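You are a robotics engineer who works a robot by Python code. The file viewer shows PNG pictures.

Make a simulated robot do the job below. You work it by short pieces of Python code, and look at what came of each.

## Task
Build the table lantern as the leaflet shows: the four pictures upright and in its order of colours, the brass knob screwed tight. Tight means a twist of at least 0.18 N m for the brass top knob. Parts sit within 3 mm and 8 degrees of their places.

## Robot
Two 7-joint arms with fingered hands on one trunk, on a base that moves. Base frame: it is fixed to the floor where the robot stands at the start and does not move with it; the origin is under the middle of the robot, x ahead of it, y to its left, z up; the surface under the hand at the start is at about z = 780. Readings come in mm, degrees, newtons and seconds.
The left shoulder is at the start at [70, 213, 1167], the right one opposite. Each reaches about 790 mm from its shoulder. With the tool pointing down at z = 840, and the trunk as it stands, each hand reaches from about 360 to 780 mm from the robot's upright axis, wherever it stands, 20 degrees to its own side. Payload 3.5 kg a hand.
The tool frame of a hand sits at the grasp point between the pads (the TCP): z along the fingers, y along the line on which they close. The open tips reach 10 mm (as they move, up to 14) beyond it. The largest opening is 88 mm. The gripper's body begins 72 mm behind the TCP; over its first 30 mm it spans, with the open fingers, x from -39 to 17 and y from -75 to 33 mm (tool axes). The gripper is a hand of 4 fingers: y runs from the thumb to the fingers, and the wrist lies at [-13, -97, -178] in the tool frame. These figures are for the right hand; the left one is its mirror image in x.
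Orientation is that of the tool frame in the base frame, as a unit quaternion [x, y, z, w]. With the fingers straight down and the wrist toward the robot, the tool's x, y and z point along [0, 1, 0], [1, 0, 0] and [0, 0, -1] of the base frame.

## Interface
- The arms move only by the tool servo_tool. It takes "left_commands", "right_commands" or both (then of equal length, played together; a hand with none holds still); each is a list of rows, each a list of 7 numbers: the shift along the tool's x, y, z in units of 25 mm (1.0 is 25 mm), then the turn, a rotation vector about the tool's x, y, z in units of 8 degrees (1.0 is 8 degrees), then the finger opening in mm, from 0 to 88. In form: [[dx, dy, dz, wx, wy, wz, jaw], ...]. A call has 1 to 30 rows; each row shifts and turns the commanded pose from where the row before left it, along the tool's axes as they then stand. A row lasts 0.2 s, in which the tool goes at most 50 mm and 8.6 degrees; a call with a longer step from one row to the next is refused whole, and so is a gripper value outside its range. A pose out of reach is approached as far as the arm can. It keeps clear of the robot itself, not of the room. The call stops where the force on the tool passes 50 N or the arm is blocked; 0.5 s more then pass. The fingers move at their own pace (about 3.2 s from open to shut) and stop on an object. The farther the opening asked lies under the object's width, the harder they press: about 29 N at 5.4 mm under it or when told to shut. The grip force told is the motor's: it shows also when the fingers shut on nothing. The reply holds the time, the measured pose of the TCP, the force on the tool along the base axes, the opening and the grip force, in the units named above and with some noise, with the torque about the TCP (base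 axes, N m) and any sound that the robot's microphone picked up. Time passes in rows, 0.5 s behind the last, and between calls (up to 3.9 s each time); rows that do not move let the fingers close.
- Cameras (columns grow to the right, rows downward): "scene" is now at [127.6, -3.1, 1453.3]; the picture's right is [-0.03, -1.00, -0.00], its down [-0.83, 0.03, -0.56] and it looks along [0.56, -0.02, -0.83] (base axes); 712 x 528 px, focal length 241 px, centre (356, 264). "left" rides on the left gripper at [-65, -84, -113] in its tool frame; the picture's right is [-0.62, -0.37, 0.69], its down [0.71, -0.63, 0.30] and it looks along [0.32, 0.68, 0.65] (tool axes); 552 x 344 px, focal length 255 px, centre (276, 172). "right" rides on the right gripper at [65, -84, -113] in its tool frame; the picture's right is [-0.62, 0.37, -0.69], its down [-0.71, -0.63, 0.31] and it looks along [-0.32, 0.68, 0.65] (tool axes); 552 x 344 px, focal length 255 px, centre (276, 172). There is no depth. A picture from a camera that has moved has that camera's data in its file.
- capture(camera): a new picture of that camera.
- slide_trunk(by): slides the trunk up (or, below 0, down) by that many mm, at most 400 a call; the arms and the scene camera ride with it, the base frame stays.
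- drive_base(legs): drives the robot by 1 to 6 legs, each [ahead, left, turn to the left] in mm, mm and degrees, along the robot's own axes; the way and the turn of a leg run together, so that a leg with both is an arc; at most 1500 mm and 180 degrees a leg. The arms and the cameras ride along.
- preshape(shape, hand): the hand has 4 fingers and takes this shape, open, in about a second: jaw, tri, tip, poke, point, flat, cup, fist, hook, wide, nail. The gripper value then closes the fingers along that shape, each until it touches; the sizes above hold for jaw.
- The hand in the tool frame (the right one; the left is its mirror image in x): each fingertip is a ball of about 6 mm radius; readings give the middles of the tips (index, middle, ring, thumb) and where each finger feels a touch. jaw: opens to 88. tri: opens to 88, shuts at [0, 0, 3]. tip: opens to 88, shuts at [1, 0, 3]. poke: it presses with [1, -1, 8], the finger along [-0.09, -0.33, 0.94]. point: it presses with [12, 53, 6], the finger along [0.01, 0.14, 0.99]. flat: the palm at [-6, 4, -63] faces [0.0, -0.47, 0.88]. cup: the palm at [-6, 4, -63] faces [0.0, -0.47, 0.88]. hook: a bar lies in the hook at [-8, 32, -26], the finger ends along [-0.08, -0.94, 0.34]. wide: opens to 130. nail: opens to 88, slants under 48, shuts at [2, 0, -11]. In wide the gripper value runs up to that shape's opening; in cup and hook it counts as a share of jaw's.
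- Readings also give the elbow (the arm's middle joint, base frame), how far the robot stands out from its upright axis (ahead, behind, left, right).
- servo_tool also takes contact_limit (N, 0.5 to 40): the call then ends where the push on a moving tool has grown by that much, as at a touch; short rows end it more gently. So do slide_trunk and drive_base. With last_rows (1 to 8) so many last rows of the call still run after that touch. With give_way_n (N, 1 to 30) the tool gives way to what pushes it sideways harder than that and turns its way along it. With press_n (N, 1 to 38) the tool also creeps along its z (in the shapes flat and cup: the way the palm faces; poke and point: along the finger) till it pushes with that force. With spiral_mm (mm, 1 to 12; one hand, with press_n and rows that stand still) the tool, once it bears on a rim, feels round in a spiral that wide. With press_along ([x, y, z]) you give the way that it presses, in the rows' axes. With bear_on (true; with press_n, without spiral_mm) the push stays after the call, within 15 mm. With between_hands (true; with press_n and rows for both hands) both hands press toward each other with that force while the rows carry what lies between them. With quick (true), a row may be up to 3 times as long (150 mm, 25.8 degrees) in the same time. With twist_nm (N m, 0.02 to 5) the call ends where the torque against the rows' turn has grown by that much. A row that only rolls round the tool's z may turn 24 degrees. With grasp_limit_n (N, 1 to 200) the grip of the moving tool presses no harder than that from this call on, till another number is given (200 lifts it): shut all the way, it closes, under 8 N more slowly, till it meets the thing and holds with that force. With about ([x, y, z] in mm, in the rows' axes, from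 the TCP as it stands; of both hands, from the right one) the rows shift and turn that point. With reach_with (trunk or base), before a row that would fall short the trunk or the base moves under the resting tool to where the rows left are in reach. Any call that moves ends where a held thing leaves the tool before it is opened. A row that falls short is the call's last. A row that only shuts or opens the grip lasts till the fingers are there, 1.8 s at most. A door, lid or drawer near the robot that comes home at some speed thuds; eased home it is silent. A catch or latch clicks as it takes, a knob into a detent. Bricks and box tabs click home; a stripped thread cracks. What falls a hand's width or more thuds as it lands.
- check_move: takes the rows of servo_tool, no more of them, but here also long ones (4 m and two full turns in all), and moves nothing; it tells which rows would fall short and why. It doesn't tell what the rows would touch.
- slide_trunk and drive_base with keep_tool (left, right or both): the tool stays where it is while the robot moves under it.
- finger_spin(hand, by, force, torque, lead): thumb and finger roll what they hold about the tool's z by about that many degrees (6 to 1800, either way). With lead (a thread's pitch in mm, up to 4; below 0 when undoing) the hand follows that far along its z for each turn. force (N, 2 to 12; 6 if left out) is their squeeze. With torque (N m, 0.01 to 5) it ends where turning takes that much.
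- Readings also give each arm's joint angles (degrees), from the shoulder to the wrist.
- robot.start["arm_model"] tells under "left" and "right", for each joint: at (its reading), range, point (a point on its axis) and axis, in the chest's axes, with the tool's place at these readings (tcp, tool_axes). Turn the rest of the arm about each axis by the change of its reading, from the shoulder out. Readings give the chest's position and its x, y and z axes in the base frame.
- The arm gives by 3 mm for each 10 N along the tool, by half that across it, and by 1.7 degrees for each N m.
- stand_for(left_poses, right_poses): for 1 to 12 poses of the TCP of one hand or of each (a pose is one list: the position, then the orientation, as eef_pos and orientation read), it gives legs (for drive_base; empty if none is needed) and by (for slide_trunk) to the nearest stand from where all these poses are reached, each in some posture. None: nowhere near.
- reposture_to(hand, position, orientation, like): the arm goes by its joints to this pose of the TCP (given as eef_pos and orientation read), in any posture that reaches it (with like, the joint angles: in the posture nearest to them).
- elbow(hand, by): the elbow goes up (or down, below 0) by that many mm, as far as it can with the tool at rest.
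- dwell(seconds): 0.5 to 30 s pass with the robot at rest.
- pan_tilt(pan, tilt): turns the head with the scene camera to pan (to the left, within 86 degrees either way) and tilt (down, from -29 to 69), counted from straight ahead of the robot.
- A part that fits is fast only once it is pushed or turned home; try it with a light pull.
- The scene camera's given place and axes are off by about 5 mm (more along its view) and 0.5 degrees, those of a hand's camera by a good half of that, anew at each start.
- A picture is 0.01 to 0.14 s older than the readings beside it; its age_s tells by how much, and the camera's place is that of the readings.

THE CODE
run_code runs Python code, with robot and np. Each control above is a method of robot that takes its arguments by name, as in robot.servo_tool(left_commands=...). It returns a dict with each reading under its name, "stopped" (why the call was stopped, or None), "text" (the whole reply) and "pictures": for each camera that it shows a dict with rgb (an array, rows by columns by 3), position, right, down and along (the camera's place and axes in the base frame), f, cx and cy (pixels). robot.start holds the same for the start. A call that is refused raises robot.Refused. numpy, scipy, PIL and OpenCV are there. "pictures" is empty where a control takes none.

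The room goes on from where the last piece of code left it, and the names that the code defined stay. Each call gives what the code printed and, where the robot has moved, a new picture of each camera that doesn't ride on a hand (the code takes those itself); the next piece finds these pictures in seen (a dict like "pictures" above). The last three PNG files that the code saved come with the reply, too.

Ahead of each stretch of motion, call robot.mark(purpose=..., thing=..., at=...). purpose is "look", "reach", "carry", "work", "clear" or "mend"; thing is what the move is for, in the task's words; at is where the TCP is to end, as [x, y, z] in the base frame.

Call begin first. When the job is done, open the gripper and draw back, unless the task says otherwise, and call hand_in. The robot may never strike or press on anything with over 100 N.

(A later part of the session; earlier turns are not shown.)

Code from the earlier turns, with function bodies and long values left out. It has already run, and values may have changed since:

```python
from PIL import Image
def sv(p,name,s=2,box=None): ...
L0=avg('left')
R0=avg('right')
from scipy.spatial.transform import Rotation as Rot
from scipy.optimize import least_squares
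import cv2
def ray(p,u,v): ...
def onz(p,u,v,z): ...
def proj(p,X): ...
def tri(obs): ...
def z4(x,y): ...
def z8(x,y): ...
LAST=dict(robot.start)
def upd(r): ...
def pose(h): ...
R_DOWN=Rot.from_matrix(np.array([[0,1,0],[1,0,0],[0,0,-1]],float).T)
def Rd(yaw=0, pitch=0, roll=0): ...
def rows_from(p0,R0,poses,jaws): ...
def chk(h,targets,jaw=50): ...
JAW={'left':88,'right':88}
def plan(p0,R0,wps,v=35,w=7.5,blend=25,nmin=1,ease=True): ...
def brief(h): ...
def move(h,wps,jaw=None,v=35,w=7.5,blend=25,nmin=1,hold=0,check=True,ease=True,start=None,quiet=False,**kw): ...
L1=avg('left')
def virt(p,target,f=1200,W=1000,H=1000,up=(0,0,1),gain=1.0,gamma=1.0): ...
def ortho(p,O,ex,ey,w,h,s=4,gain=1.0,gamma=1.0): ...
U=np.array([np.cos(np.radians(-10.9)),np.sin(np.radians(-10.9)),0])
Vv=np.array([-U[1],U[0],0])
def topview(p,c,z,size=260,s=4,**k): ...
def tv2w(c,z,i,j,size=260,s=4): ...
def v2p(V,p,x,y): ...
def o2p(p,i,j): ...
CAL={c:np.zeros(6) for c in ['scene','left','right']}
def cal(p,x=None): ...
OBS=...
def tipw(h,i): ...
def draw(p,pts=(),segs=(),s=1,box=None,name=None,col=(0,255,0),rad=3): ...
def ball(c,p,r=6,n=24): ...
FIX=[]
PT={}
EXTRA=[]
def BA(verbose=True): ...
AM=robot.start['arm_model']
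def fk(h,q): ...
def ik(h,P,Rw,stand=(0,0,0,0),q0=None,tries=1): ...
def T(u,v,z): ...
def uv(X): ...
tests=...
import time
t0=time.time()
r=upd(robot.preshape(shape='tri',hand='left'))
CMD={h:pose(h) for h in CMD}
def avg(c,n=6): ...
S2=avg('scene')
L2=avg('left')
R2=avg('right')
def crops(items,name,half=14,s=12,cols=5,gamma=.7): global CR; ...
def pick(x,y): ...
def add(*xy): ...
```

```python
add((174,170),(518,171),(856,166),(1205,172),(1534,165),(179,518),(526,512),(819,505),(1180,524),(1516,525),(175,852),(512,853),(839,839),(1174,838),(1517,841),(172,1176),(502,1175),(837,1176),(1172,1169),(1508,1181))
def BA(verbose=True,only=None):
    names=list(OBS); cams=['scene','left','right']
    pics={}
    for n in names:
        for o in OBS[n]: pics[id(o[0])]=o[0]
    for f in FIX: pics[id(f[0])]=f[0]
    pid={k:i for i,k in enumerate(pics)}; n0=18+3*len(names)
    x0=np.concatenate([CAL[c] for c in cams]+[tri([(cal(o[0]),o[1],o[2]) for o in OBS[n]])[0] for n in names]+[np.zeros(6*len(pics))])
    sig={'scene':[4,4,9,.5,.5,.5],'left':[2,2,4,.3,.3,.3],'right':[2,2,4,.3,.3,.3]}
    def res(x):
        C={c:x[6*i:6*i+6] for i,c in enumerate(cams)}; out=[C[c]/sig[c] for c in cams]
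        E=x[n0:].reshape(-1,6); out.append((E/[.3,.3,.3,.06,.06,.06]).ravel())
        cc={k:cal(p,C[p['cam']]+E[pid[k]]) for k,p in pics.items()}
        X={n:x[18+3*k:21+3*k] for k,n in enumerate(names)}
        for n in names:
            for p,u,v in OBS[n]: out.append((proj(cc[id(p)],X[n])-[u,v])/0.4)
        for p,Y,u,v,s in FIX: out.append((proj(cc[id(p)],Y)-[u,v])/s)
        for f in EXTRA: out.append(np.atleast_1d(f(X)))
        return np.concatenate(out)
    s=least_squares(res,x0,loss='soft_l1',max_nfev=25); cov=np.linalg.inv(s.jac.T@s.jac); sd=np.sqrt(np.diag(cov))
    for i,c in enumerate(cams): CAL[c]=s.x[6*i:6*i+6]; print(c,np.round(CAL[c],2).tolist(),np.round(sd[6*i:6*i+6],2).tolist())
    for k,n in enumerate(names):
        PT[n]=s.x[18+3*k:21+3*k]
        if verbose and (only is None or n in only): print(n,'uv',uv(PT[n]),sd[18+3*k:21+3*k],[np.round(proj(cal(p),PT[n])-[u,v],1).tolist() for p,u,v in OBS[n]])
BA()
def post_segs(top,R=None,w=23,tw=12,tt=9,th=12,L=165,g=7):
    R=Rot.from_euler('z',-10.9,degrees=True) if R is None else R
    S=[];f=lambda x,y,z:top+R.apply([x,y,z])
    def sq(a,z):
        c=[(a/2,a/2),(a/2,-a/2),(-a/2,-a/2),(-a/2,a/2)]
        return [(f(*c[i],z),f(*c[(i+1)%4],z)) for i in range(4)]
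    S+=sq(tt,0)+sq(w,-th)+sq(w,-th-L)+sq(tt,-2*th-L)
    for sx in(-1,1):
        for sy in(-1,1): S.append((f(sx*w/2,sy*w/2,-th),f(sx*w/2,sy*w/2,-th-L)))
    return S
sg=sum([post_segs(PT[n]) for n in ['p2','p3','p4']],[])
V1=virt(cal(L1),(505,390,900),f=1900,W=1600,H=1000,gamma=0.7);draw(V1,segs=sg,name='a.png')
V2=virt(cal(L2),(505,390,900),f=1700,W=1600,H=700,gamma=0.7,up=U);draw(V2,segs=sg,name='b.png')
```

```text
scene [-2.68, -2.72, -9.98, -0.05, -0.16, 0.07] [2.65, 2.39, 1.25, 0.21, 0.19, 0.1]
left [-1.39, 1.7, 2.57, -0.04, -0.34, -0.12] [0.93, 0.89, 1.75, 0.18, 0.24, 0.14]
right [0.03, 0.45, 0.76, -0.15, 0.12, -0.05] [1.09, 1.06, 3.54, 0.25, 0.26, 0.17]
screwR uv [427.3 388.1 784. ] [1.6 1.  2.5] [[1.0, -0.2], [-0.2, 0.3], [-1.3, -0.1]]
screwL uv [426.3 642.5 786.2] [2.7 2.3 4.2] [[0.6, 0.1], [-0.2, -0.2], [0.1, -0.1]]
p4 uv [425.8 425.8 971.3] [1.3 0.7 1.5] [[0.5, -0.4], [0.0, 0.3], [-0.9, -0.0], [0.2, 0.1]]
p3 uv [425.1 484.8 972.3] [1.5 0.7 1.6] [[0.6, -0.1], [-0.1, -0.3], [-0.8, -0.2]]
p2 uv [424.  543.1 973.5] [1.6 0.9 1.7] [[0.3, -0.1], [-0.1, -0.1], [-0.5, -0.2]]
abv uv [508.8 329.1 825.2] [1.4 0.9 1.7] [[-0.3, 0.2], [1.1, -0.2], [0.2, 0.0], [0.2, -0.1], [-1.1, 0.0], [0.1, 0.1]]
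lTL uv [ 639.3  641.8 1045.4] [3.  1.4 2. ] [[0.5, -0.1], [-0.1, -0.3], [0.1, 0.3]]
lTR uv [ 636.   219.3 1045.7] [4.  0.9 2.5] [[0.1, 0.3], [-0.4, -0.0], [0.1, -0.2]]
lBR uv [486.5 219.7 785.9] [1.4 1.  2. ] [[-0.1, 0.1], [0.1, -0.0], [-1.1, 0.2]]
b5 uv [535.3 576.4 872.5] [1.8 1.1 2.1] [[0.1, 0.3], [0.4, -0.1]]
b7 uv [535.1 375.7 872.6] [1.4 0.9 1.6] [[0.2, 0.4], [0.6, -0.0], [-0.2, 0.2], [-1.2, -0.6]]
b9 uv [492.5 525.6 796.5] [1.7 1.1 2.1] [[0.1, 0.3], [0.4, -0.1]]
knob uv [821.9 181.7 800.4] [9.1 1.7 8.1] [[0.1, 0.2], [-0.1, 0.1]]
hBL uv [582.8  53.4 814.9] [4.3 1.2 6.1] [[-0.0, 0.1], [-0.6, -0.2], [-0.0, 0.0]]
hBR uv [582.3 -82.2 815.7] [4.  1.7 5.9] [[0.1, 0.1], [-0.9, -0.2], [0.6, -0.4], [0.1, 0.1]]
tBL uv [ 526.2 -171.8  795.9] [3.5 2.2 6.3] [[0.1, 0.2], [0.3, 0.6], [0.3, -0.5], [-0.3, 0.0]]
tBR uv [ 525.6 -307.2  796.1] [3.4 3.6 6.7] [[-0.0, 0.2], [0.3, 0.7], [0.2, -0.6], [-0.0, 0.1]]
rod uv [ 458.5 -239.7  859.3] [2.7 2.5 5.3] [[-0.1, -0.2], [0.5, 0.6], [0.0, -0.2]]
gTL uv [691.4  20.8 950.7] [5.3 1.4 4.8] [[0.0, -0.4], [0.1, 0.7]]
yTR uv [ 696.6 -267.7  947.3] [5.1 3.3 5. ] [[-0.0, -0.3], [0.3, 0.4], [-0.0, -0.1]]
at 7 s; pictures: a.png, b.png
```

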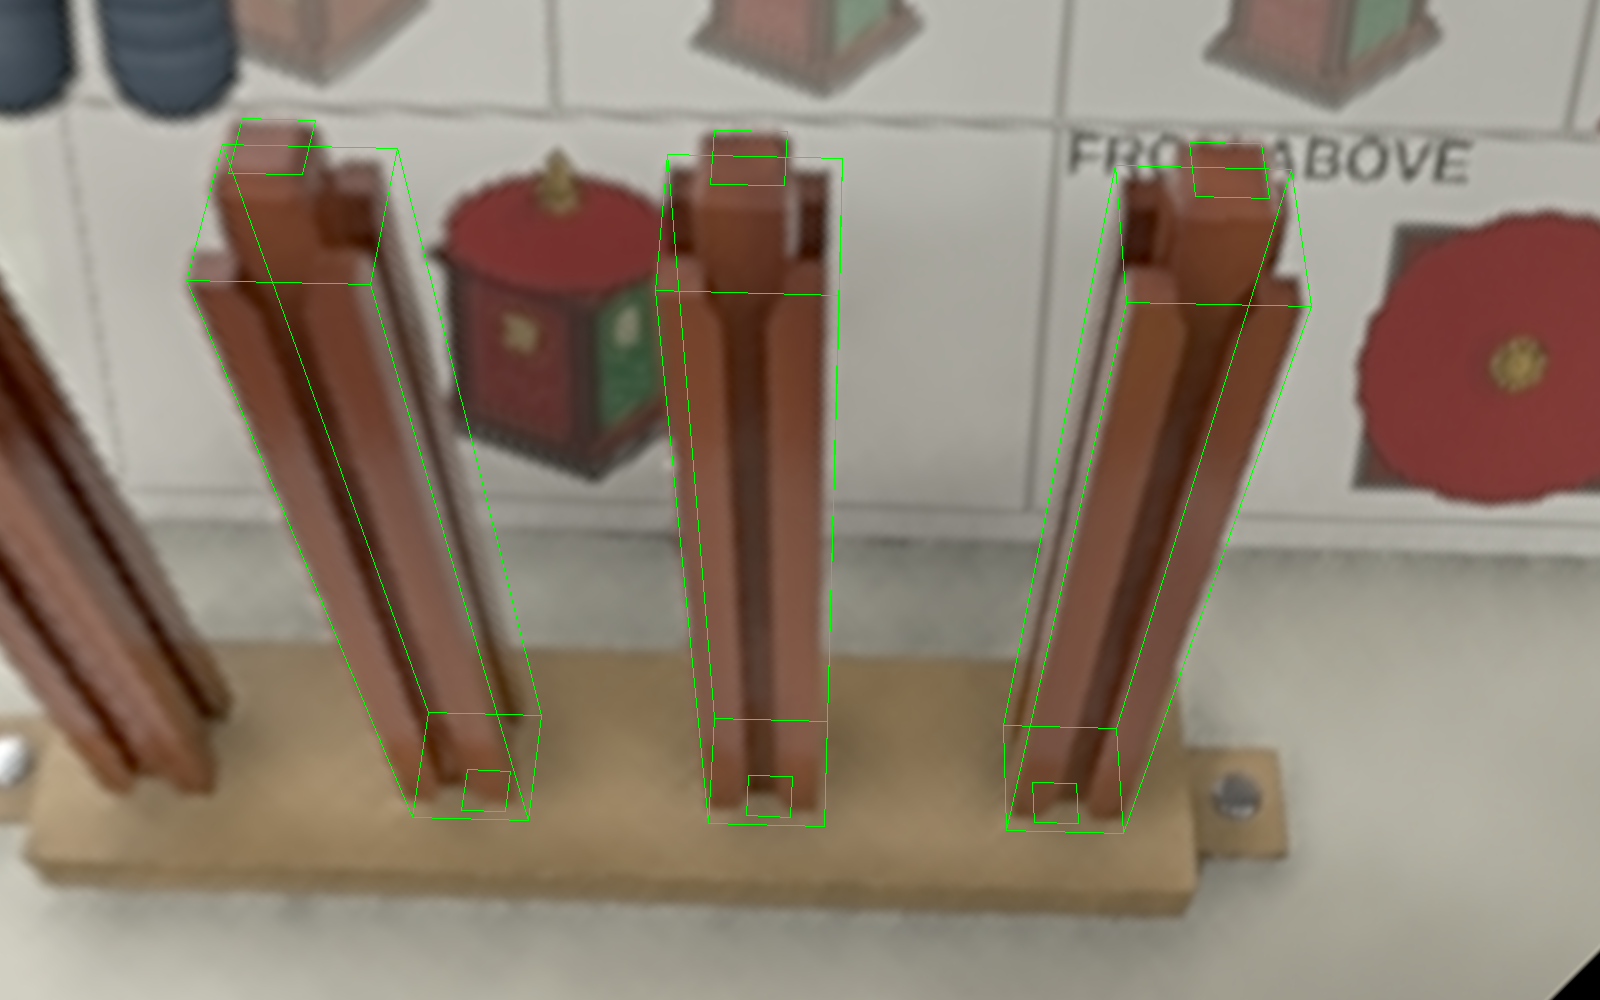

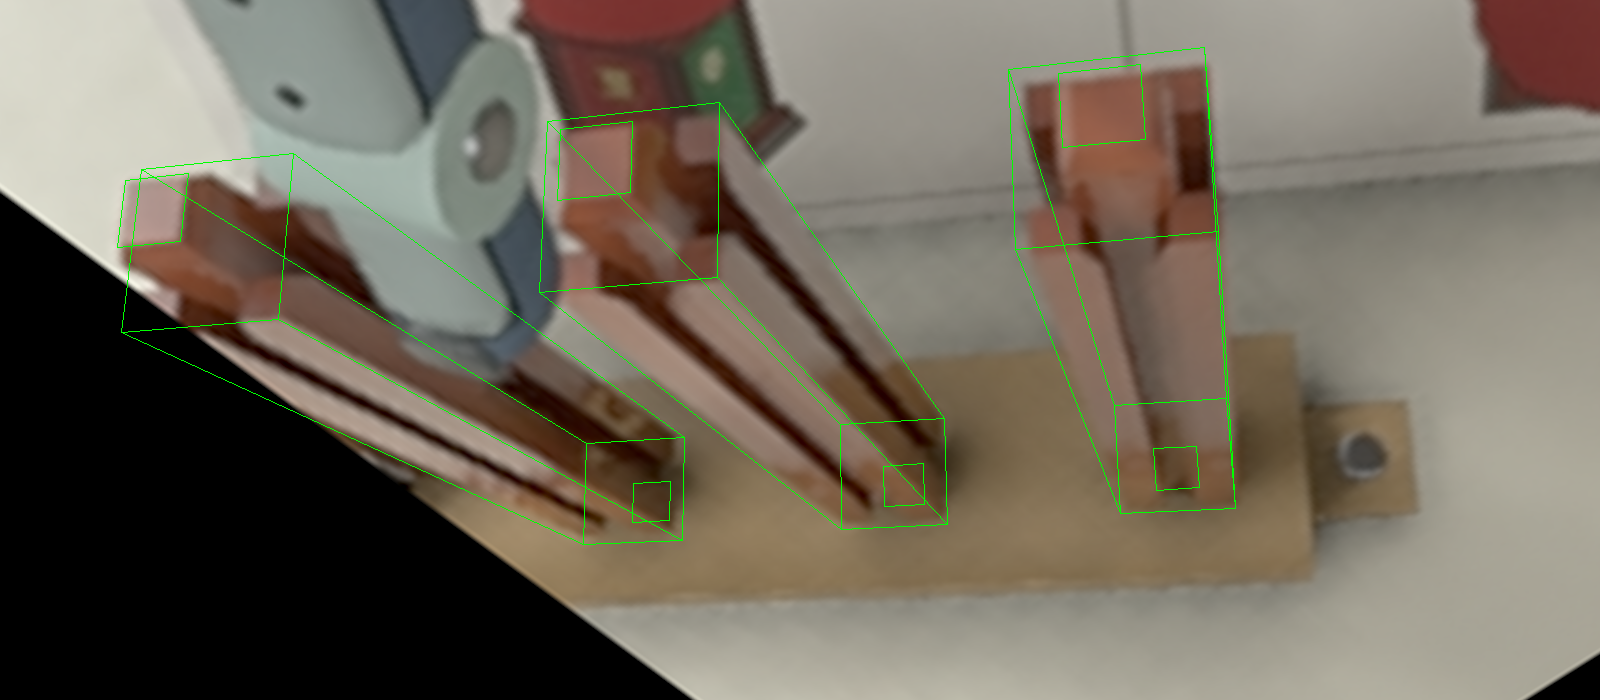

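```python
YAW=-10.9
def brief(h):
    p,R=pose(h); e=(R*R_DOWN.inv()).as_euler('ZYX',degrees=True)
    print(h,'t',LAST['t'],'uvz',uv(p),'ypr',np.round([e[0],-e[1],e[2]],1),'Fuv',uv(LAST[h+'_wrist_force']),'Muv',np.round(uv(LAST[h+'_moment']),2).tolist(),'w',LAST[h+'_width'],'g',LAST[h+'_gripper_force'],'stop',LAST['stopped'])
    known=('t:','left_','right_','trunk travel','robot x','stands out','chest','head pan','left joints allow','right joints allow')
    for l in LAST['text'].split('\n'):
        if (not l.startswith(known)) or (l.startswith(h) and not any(k in l for k in ['eef_pos','orientation','wrist_force:','moment:','width','gripper_force','shape','joint angles','elbow','joints allow'])): print('    ',l)
def mark(purpose,thing,at): robot.mark(purpose=purpose,thing=thing,at=[float(round(x,1)) for x in at])
G=T(425.8,425.8,940)
mark('reach','first corner post',G)
move('left',[(G+[0,0,60],Rd(YAW)),(G,None)],jaw=42,v=18,w=4)
L3=avg('left'); sv(L3,'a.png',3)
```

```text
left t 9.2 uvz [426.2 425.3 939.5] ypr [-10.9  -0.3  -0.2] Fuv [-0.4  0.2  0.5] Muv [-0.0, 0.02, -0.01] w 40.1 g 0.1 stop None
     left_fingertips: [[-7.1, 27.8, 3.6], [7.8, 27.4, 3.4], [20.5, -6.5, -46.5], [-0.2, -27.0, 2.2]]
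at 9 s; pictures: scene, a.png
```

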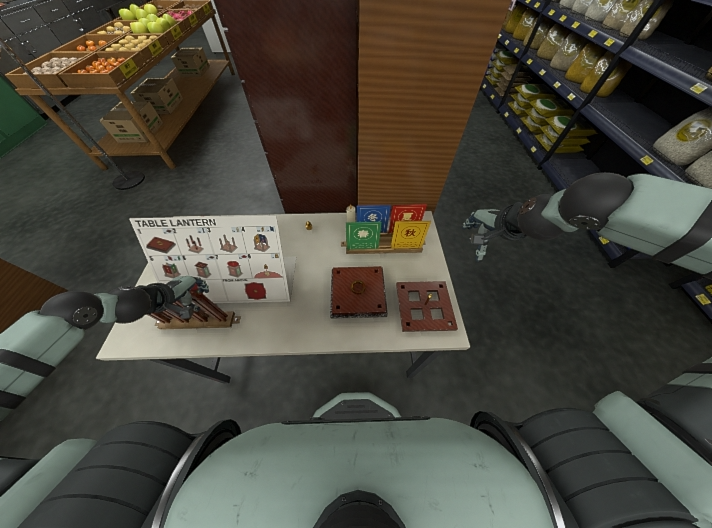

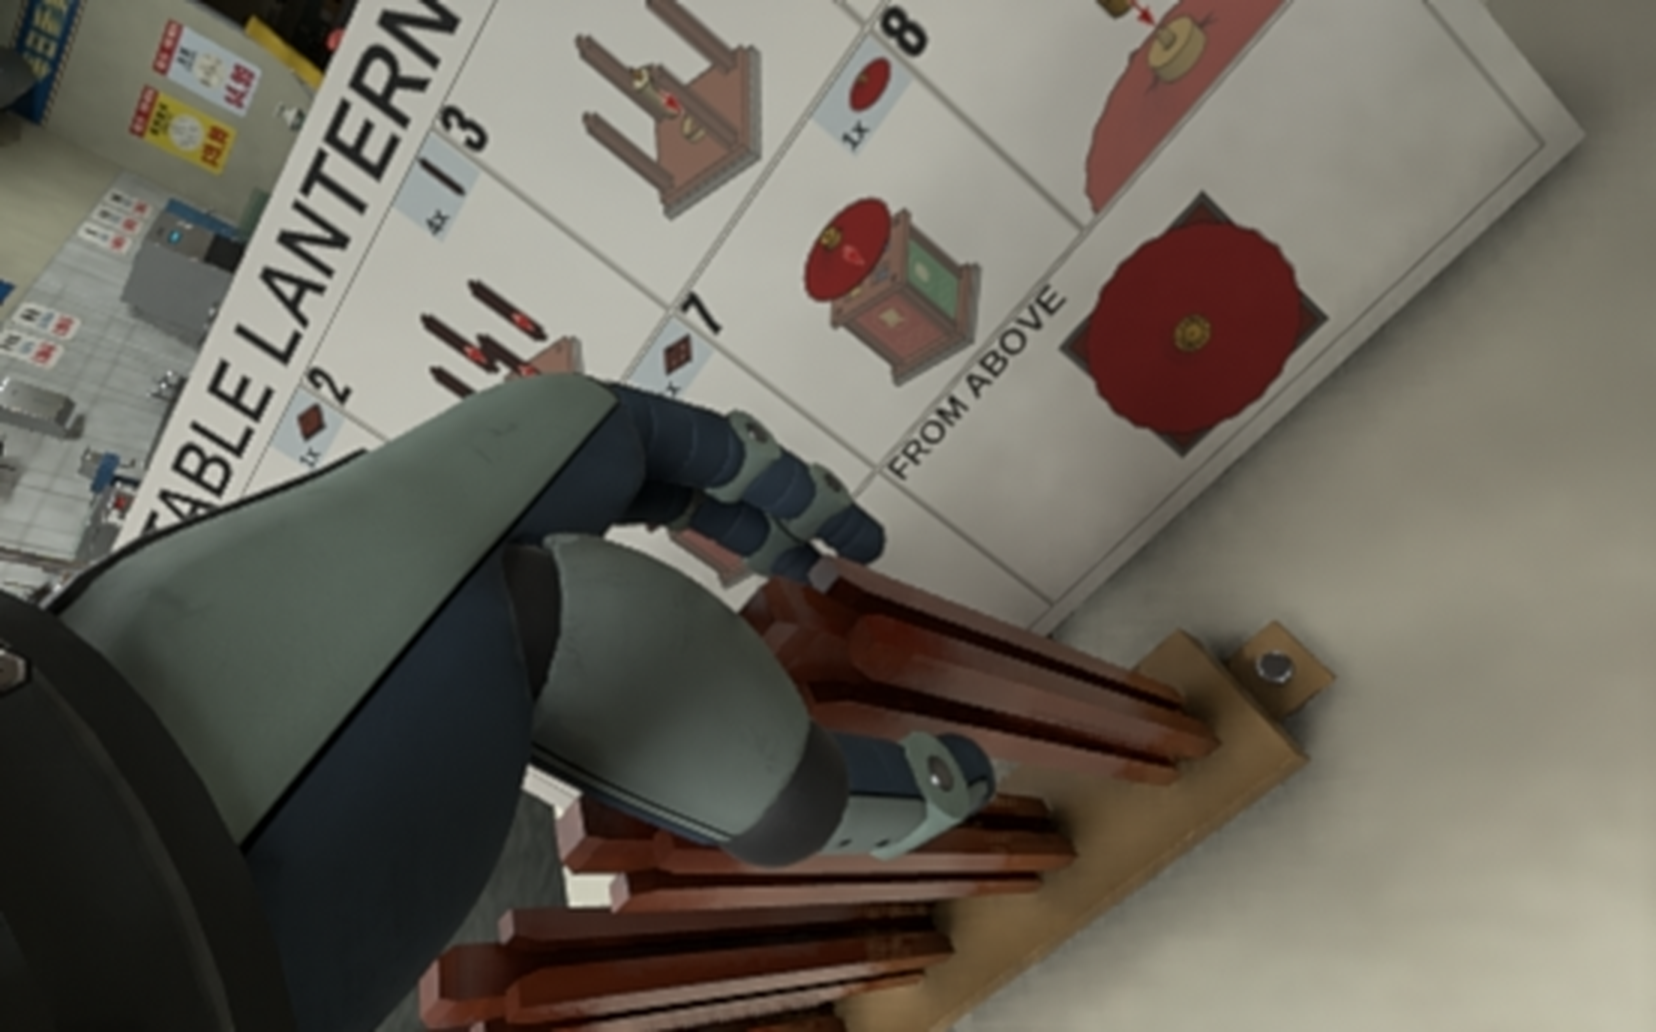

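```python
def post_segs(top,R=None,w=21,tw=12,tt=9,th=13,L=160,g=7,cam=None):
    R=Rot.from_euler('z',YAW,degrees=True) if R is None else R
    S=[];f=lambda x,y,z:top+R.apply([x,y,z])
    def sq(a,z):
        c=[(a/2,a/2),(a/2,-a/2),(-a/2,-a/2),(-a/2,a/2)]
        return [(f(*c[i],z),f(*c[(i+1)%4],z)) for i in range(4)]
    S+=sq(tt,0)+sq(w,-th)+sq(w,-th-L)+sq(tt,-2*th-L)
    for sx in(-1,1):
        for sy in(-1,1): S.append((f(sx*w/2,sy*w/2,-th),f(sx*w/2,sy*w/2,-th-L)))
    return S
sg=sum([post_segs(PT[n]) for n in ['p2','p3','p4']],[])
V3=virt(cal(L3),T(426,450,910),f=1300,W=1400,H=1300,gamma=0.65);draw(V3,segs=sg,name='a.png')
crops([(n,L3,PT[n]) for n in ['p2','p3','screwR','abv','lBR']],'b.png')
```

```text
at 9 s; pictures: a.png, b.png
```

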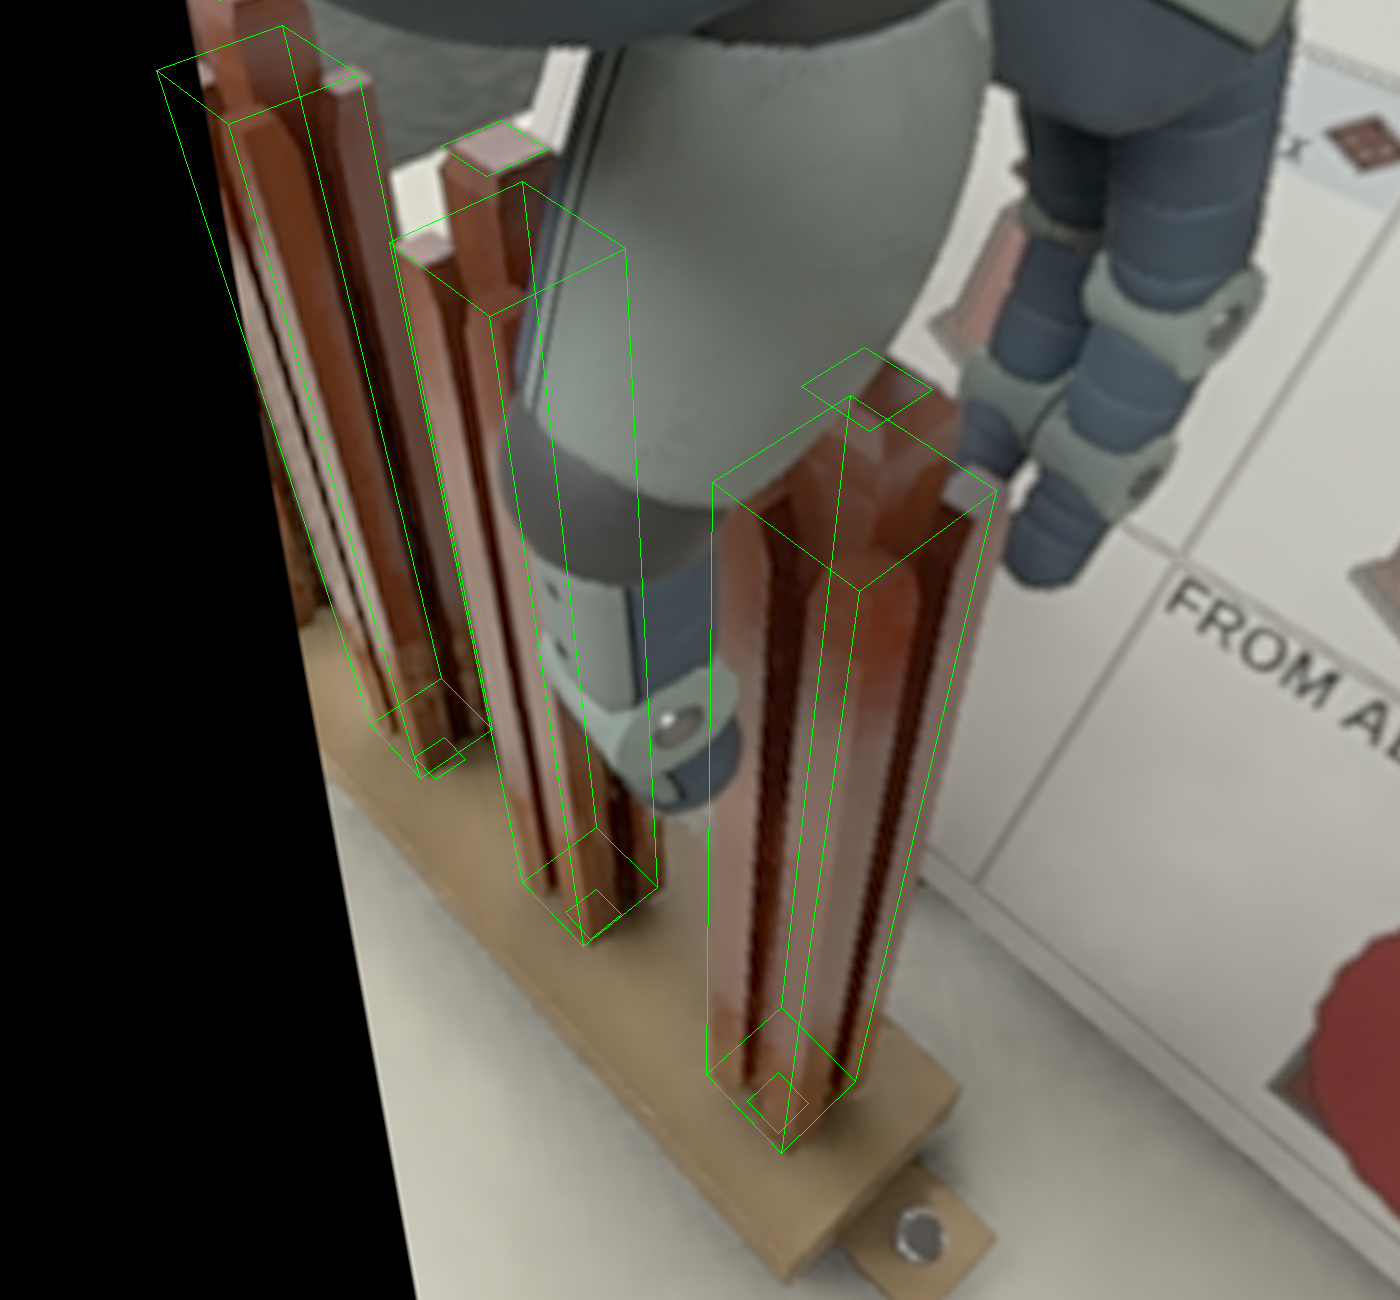

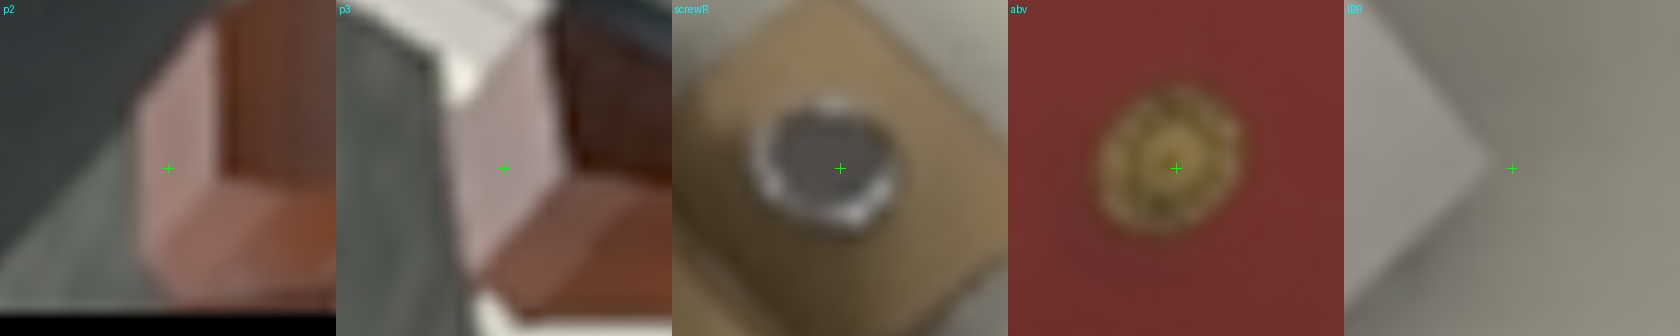

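```python
add((178,140),(508,153),(826,162),(1171,162),(1494,160))
def grip(h,jaw,n=2,**kw):
    r=upd(robot.servo_tool(**{h+'_commands':[[0,0,0,0,0,0,jaw]]*n},**kw)); JAW[h]=jaw; brief(h); return r
r=grip('left',0,3,grasp_limit_n=22)
L4=avg('left')
V3=virt(cal(L4),T(426,450,910),f=1100,W=1100,H=1100,gamma=0.65);draw(V3,segs=post_segs(PT['p4']),name='a.png')
```

```text
left t 11.4 uvz [426.1 425.3 939.4] ypr [-10.9  -0.3  -0.2] Fuv [-0.5  0.4 -0.3] Muv [0.03, -0.01, 0.02] w 15.0 g 22.1 stop None
     left_mean force: [0.12, -0.25, 0.18]
     left_fingertips: [[-8.2, 13.2, 3.4], [5.6, 14.3, 2.6], [21.0, -6.1, -51.1], [0.4, -14.2, 1.9]]
     left_touch: [[-8.4, 9.9, 2.2], [5.8, 11.1, 3.1], -, [0.1, -11.3, 1.8]]
at 11 s; pictures: scene, a.png
```

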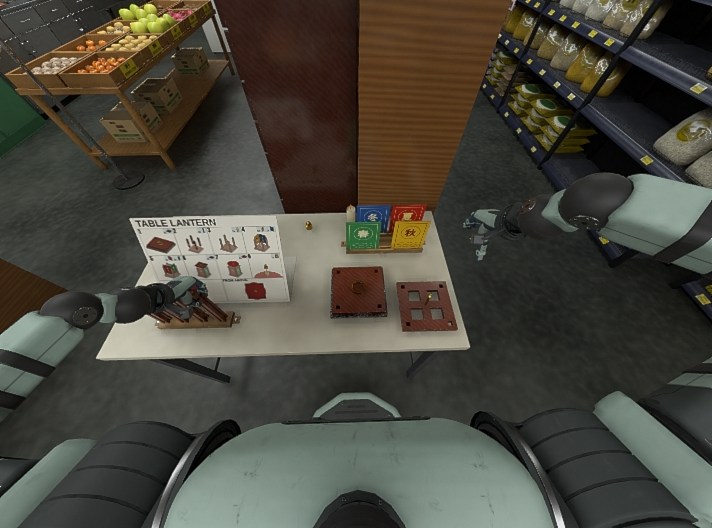

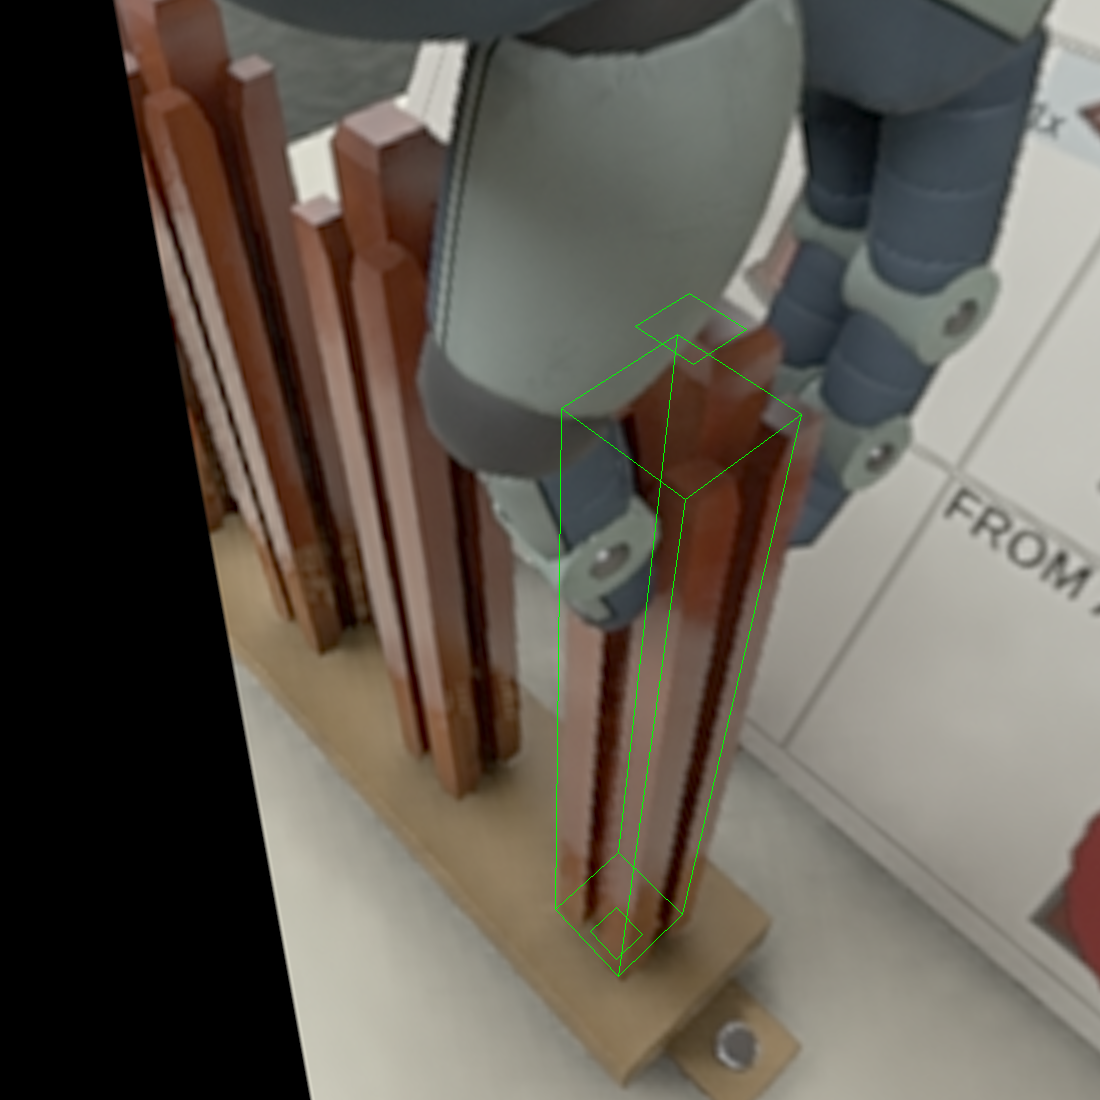

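```python
mark('carry','first corner post',T(582.3,-82.2,957))
r=move('left',[(G+[0,0,22],None)],v=8,contact_limit=12)
if not r['stopped']:
    r=move('left',[(T(430,415,1000),None),(T(455,200,1015),None),(T(575,-70,1015),None),(T(582.3,-82.2,990),None)],v=38,blend=40)
    L5=avg('left');S5=avg('scene');R5=avg('right')
    sv(L5,'a.png',3); sv(R5,'b.png',2.5)
```

```text
left t 12.8 uvz [425.7 426.1 961.4] ypr [-10.9  -0.2  -0.3] Fuv [ 0.3 -0.4 -0.9] Muv [0.02, 0.02, -0.02] w 14.9 g 21.7 stop None
     left_fingertips: [[-8.2, 13.2, 3.4], [5.6, 14.3, 2.6], [20.7, -3.6, -54.8], [0.1, -13.0, 1.5]]
     left_touch: [[-7.8, 10.1, 2.9], [5.6, 10.3, 2.9], -, [0.2, -11.2, 1.9]]
left t 16.9 uvz [582.7 -85.8 990.6] ypr [-10.9  -0.1   0.1] Fuv [ 0.  -0.7  0.1] Muv [-0.01, -0.01, 0.0] w 14.5 g 21.5 stop None
     left_fingertips: [[-8.4, 13.8, 2.4], [6.1, 12.4, 2.7], [21.8, -2.8, -54.7], [-1.8, -14.5, 2.1]]
     left_touch: [[-8.1, 10.3, 3.6], [5.6, 9.8, 2.9], -, [-1.2, -12.6, 2.0]]
at 17 s; pictures: scene, a.png, b.png
```

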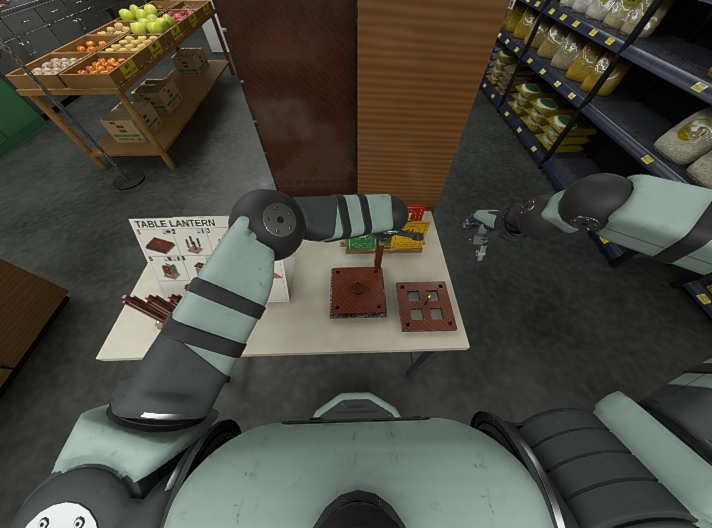

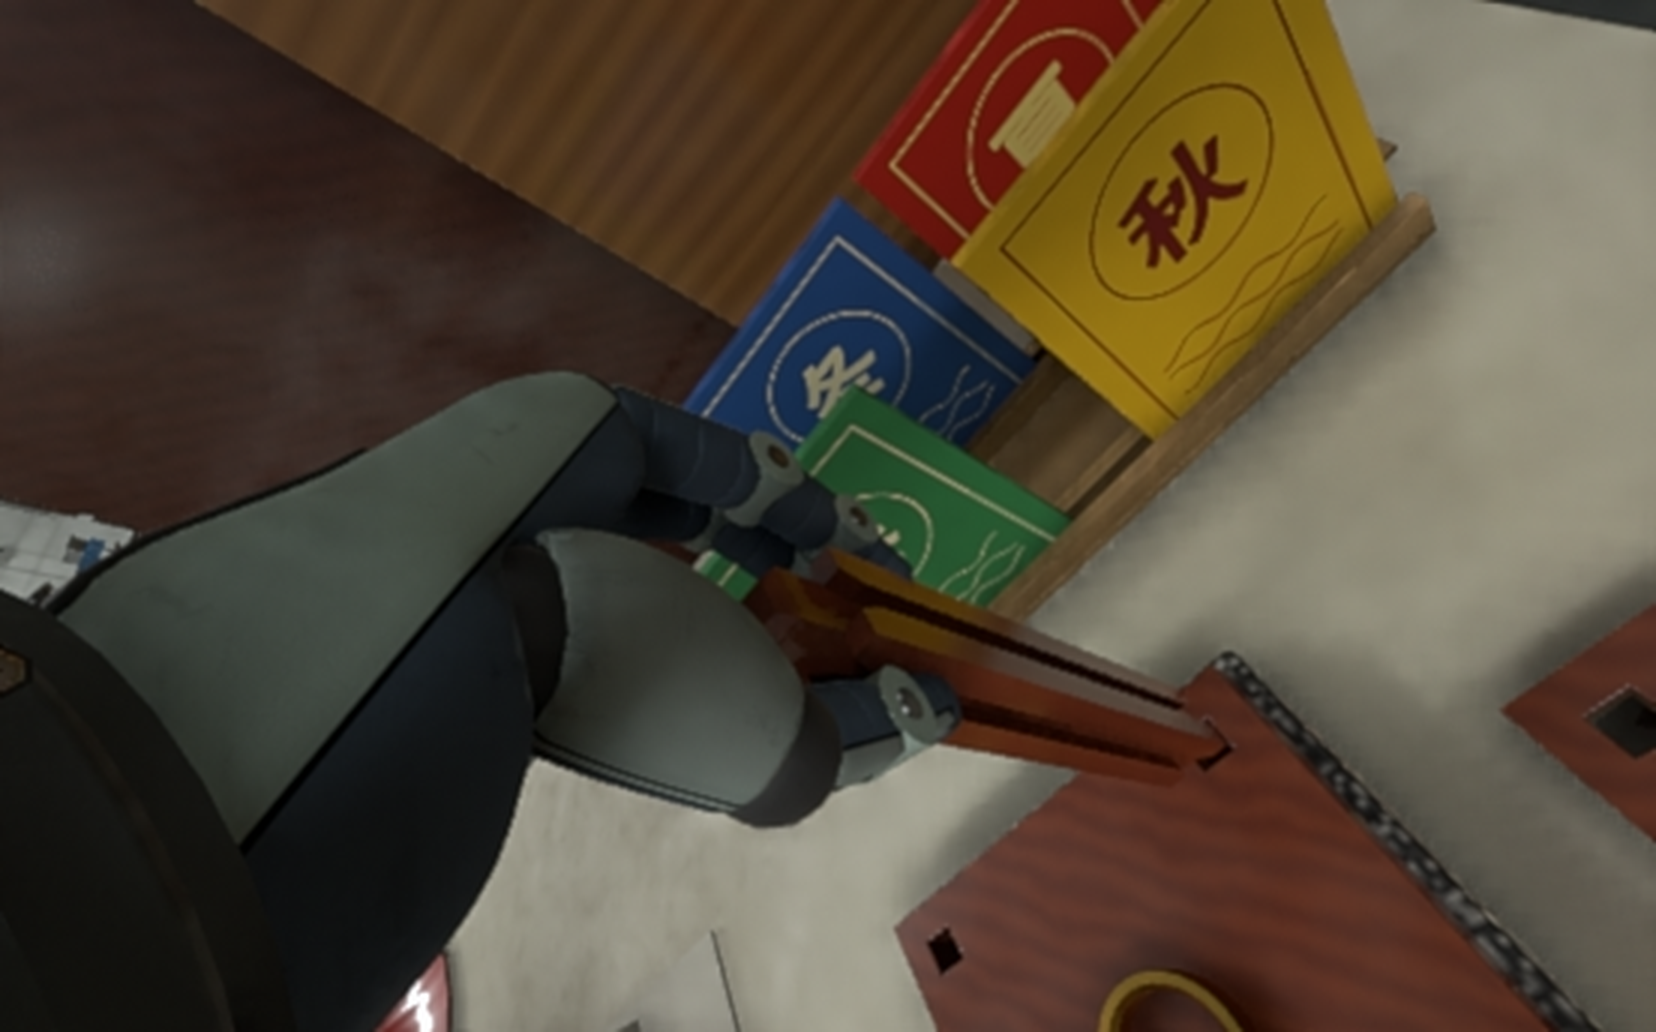

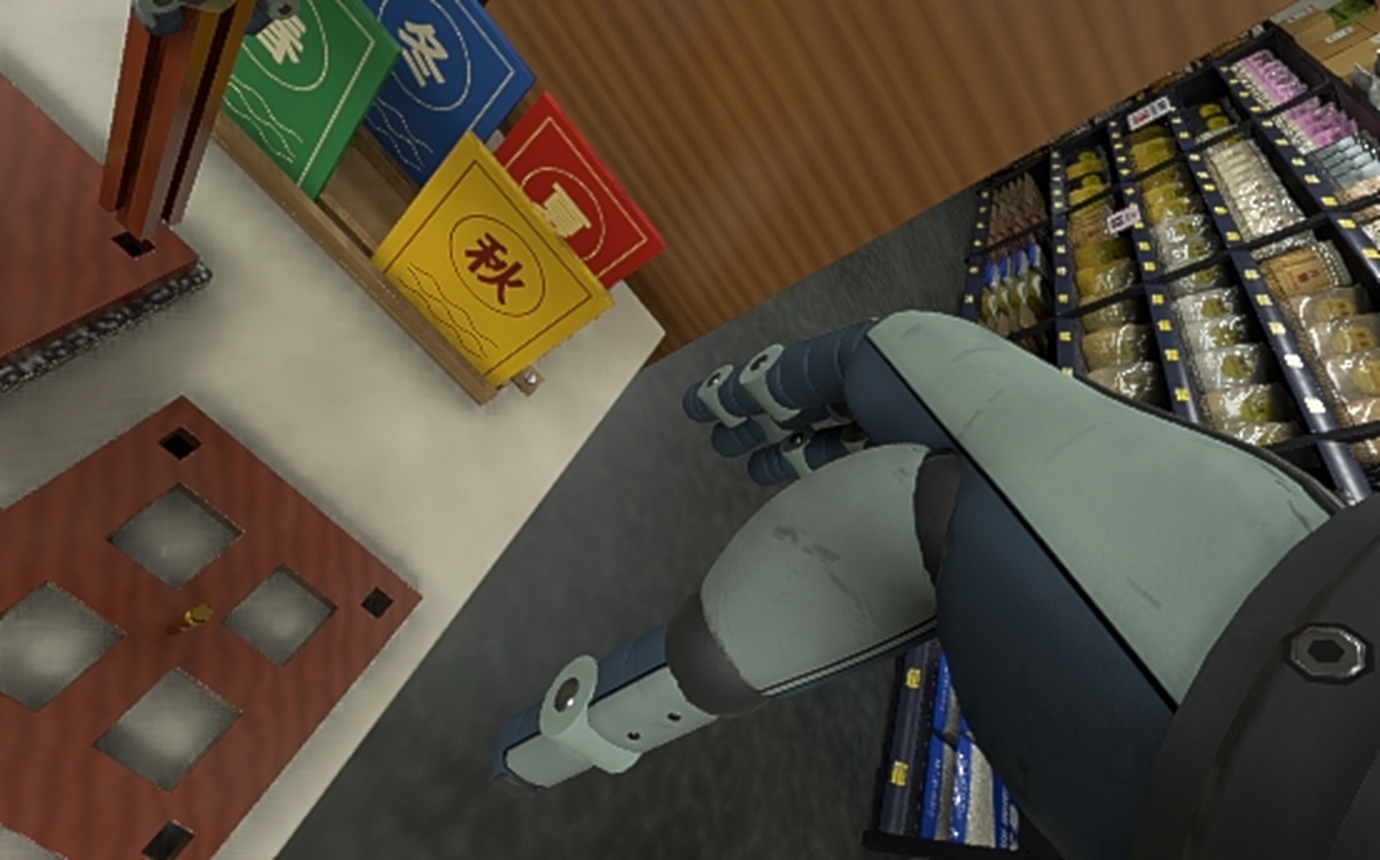

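```python
def camT(p): return np.array([p['right'],p['down'],p['along']]).T
MOUNT={}
for h,p in [('left',L0),('right',R0)]:
    P0=np.array(robot.start[h+'_eef_pos']);Q=Rot.from_quat(robot.start[h+'_orientation'])
    MOUNT[h]=(Q.inv().apply(p['position']-P0),Q.inv()*Rot.from_matrix(camT(p)))
for p in [L2,L3,L4,L5]:
    P0=np.array(p['state']['left_eef_pos']);Q=Rot.from_quat(p['state']['left_orientation'])
    print(np.round(Q.inv().apply(p['position']-P0),2).tolist(),np.round(np.degrees(((Q.inv()*Rot.from_matrix(camT(p)))*MOUNT['left'][1].inv()).as_rotvec()),2).tolist())
print(MOUNT['left'][0])
def tcp_of(p):
    t,Rm=MOUNT[p['cam']]; Q=Rot.from_matrix(camT(p))*Rm.inv(); return p['position']-Q.apply(t),Q
L6=avg('left');R6=avg('right');S6=avg('scene')
print(uv(tcp_of(L5)[0]),uv(tcp_of(L6)[0]))
crops([('hBL',L6,PT['hBL']),('hBR',L6,PT['hBR']),('tBL',L6,PT['tBL']),('hBR',R6,PT['hBR']),('tBL',R6,PT['tBL'])],'b.png')
p,Q=tcp_of(L6)
top=p+[0,0,31.8]
Va=virt(cal(L6),p-[0,0,50],f=1500,W=700,H=1100,gamma=0.6);Vb=virt(cal(R6),p-[0,0,110],f=3000,W=700,H=1100,gamma=0.6)
Image.fromarray(np.hstack([np.array(draw(v_,segs=post_segs(top))) for v_ in (Va,Vb)])).save('a.png')
```

```text
[-64.74, -83.98, -113.6] [0.11, -0.21, 0.16]
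[-65.71, -82.05, -113.04] [-0.02, 0.08, 0.03]
[-65.71, -82.05, -113.04] [-0.07, 0.02, 0.0]
[-65.51, -83.28, -113.46] [-0.18, -0.12, -0.07]
[ -64.9  -86.3 -113.5]
[586.  -86.5 990.7] [586.  -86.5 990.7]
at 17 s; pictures: b.png, a.png
```

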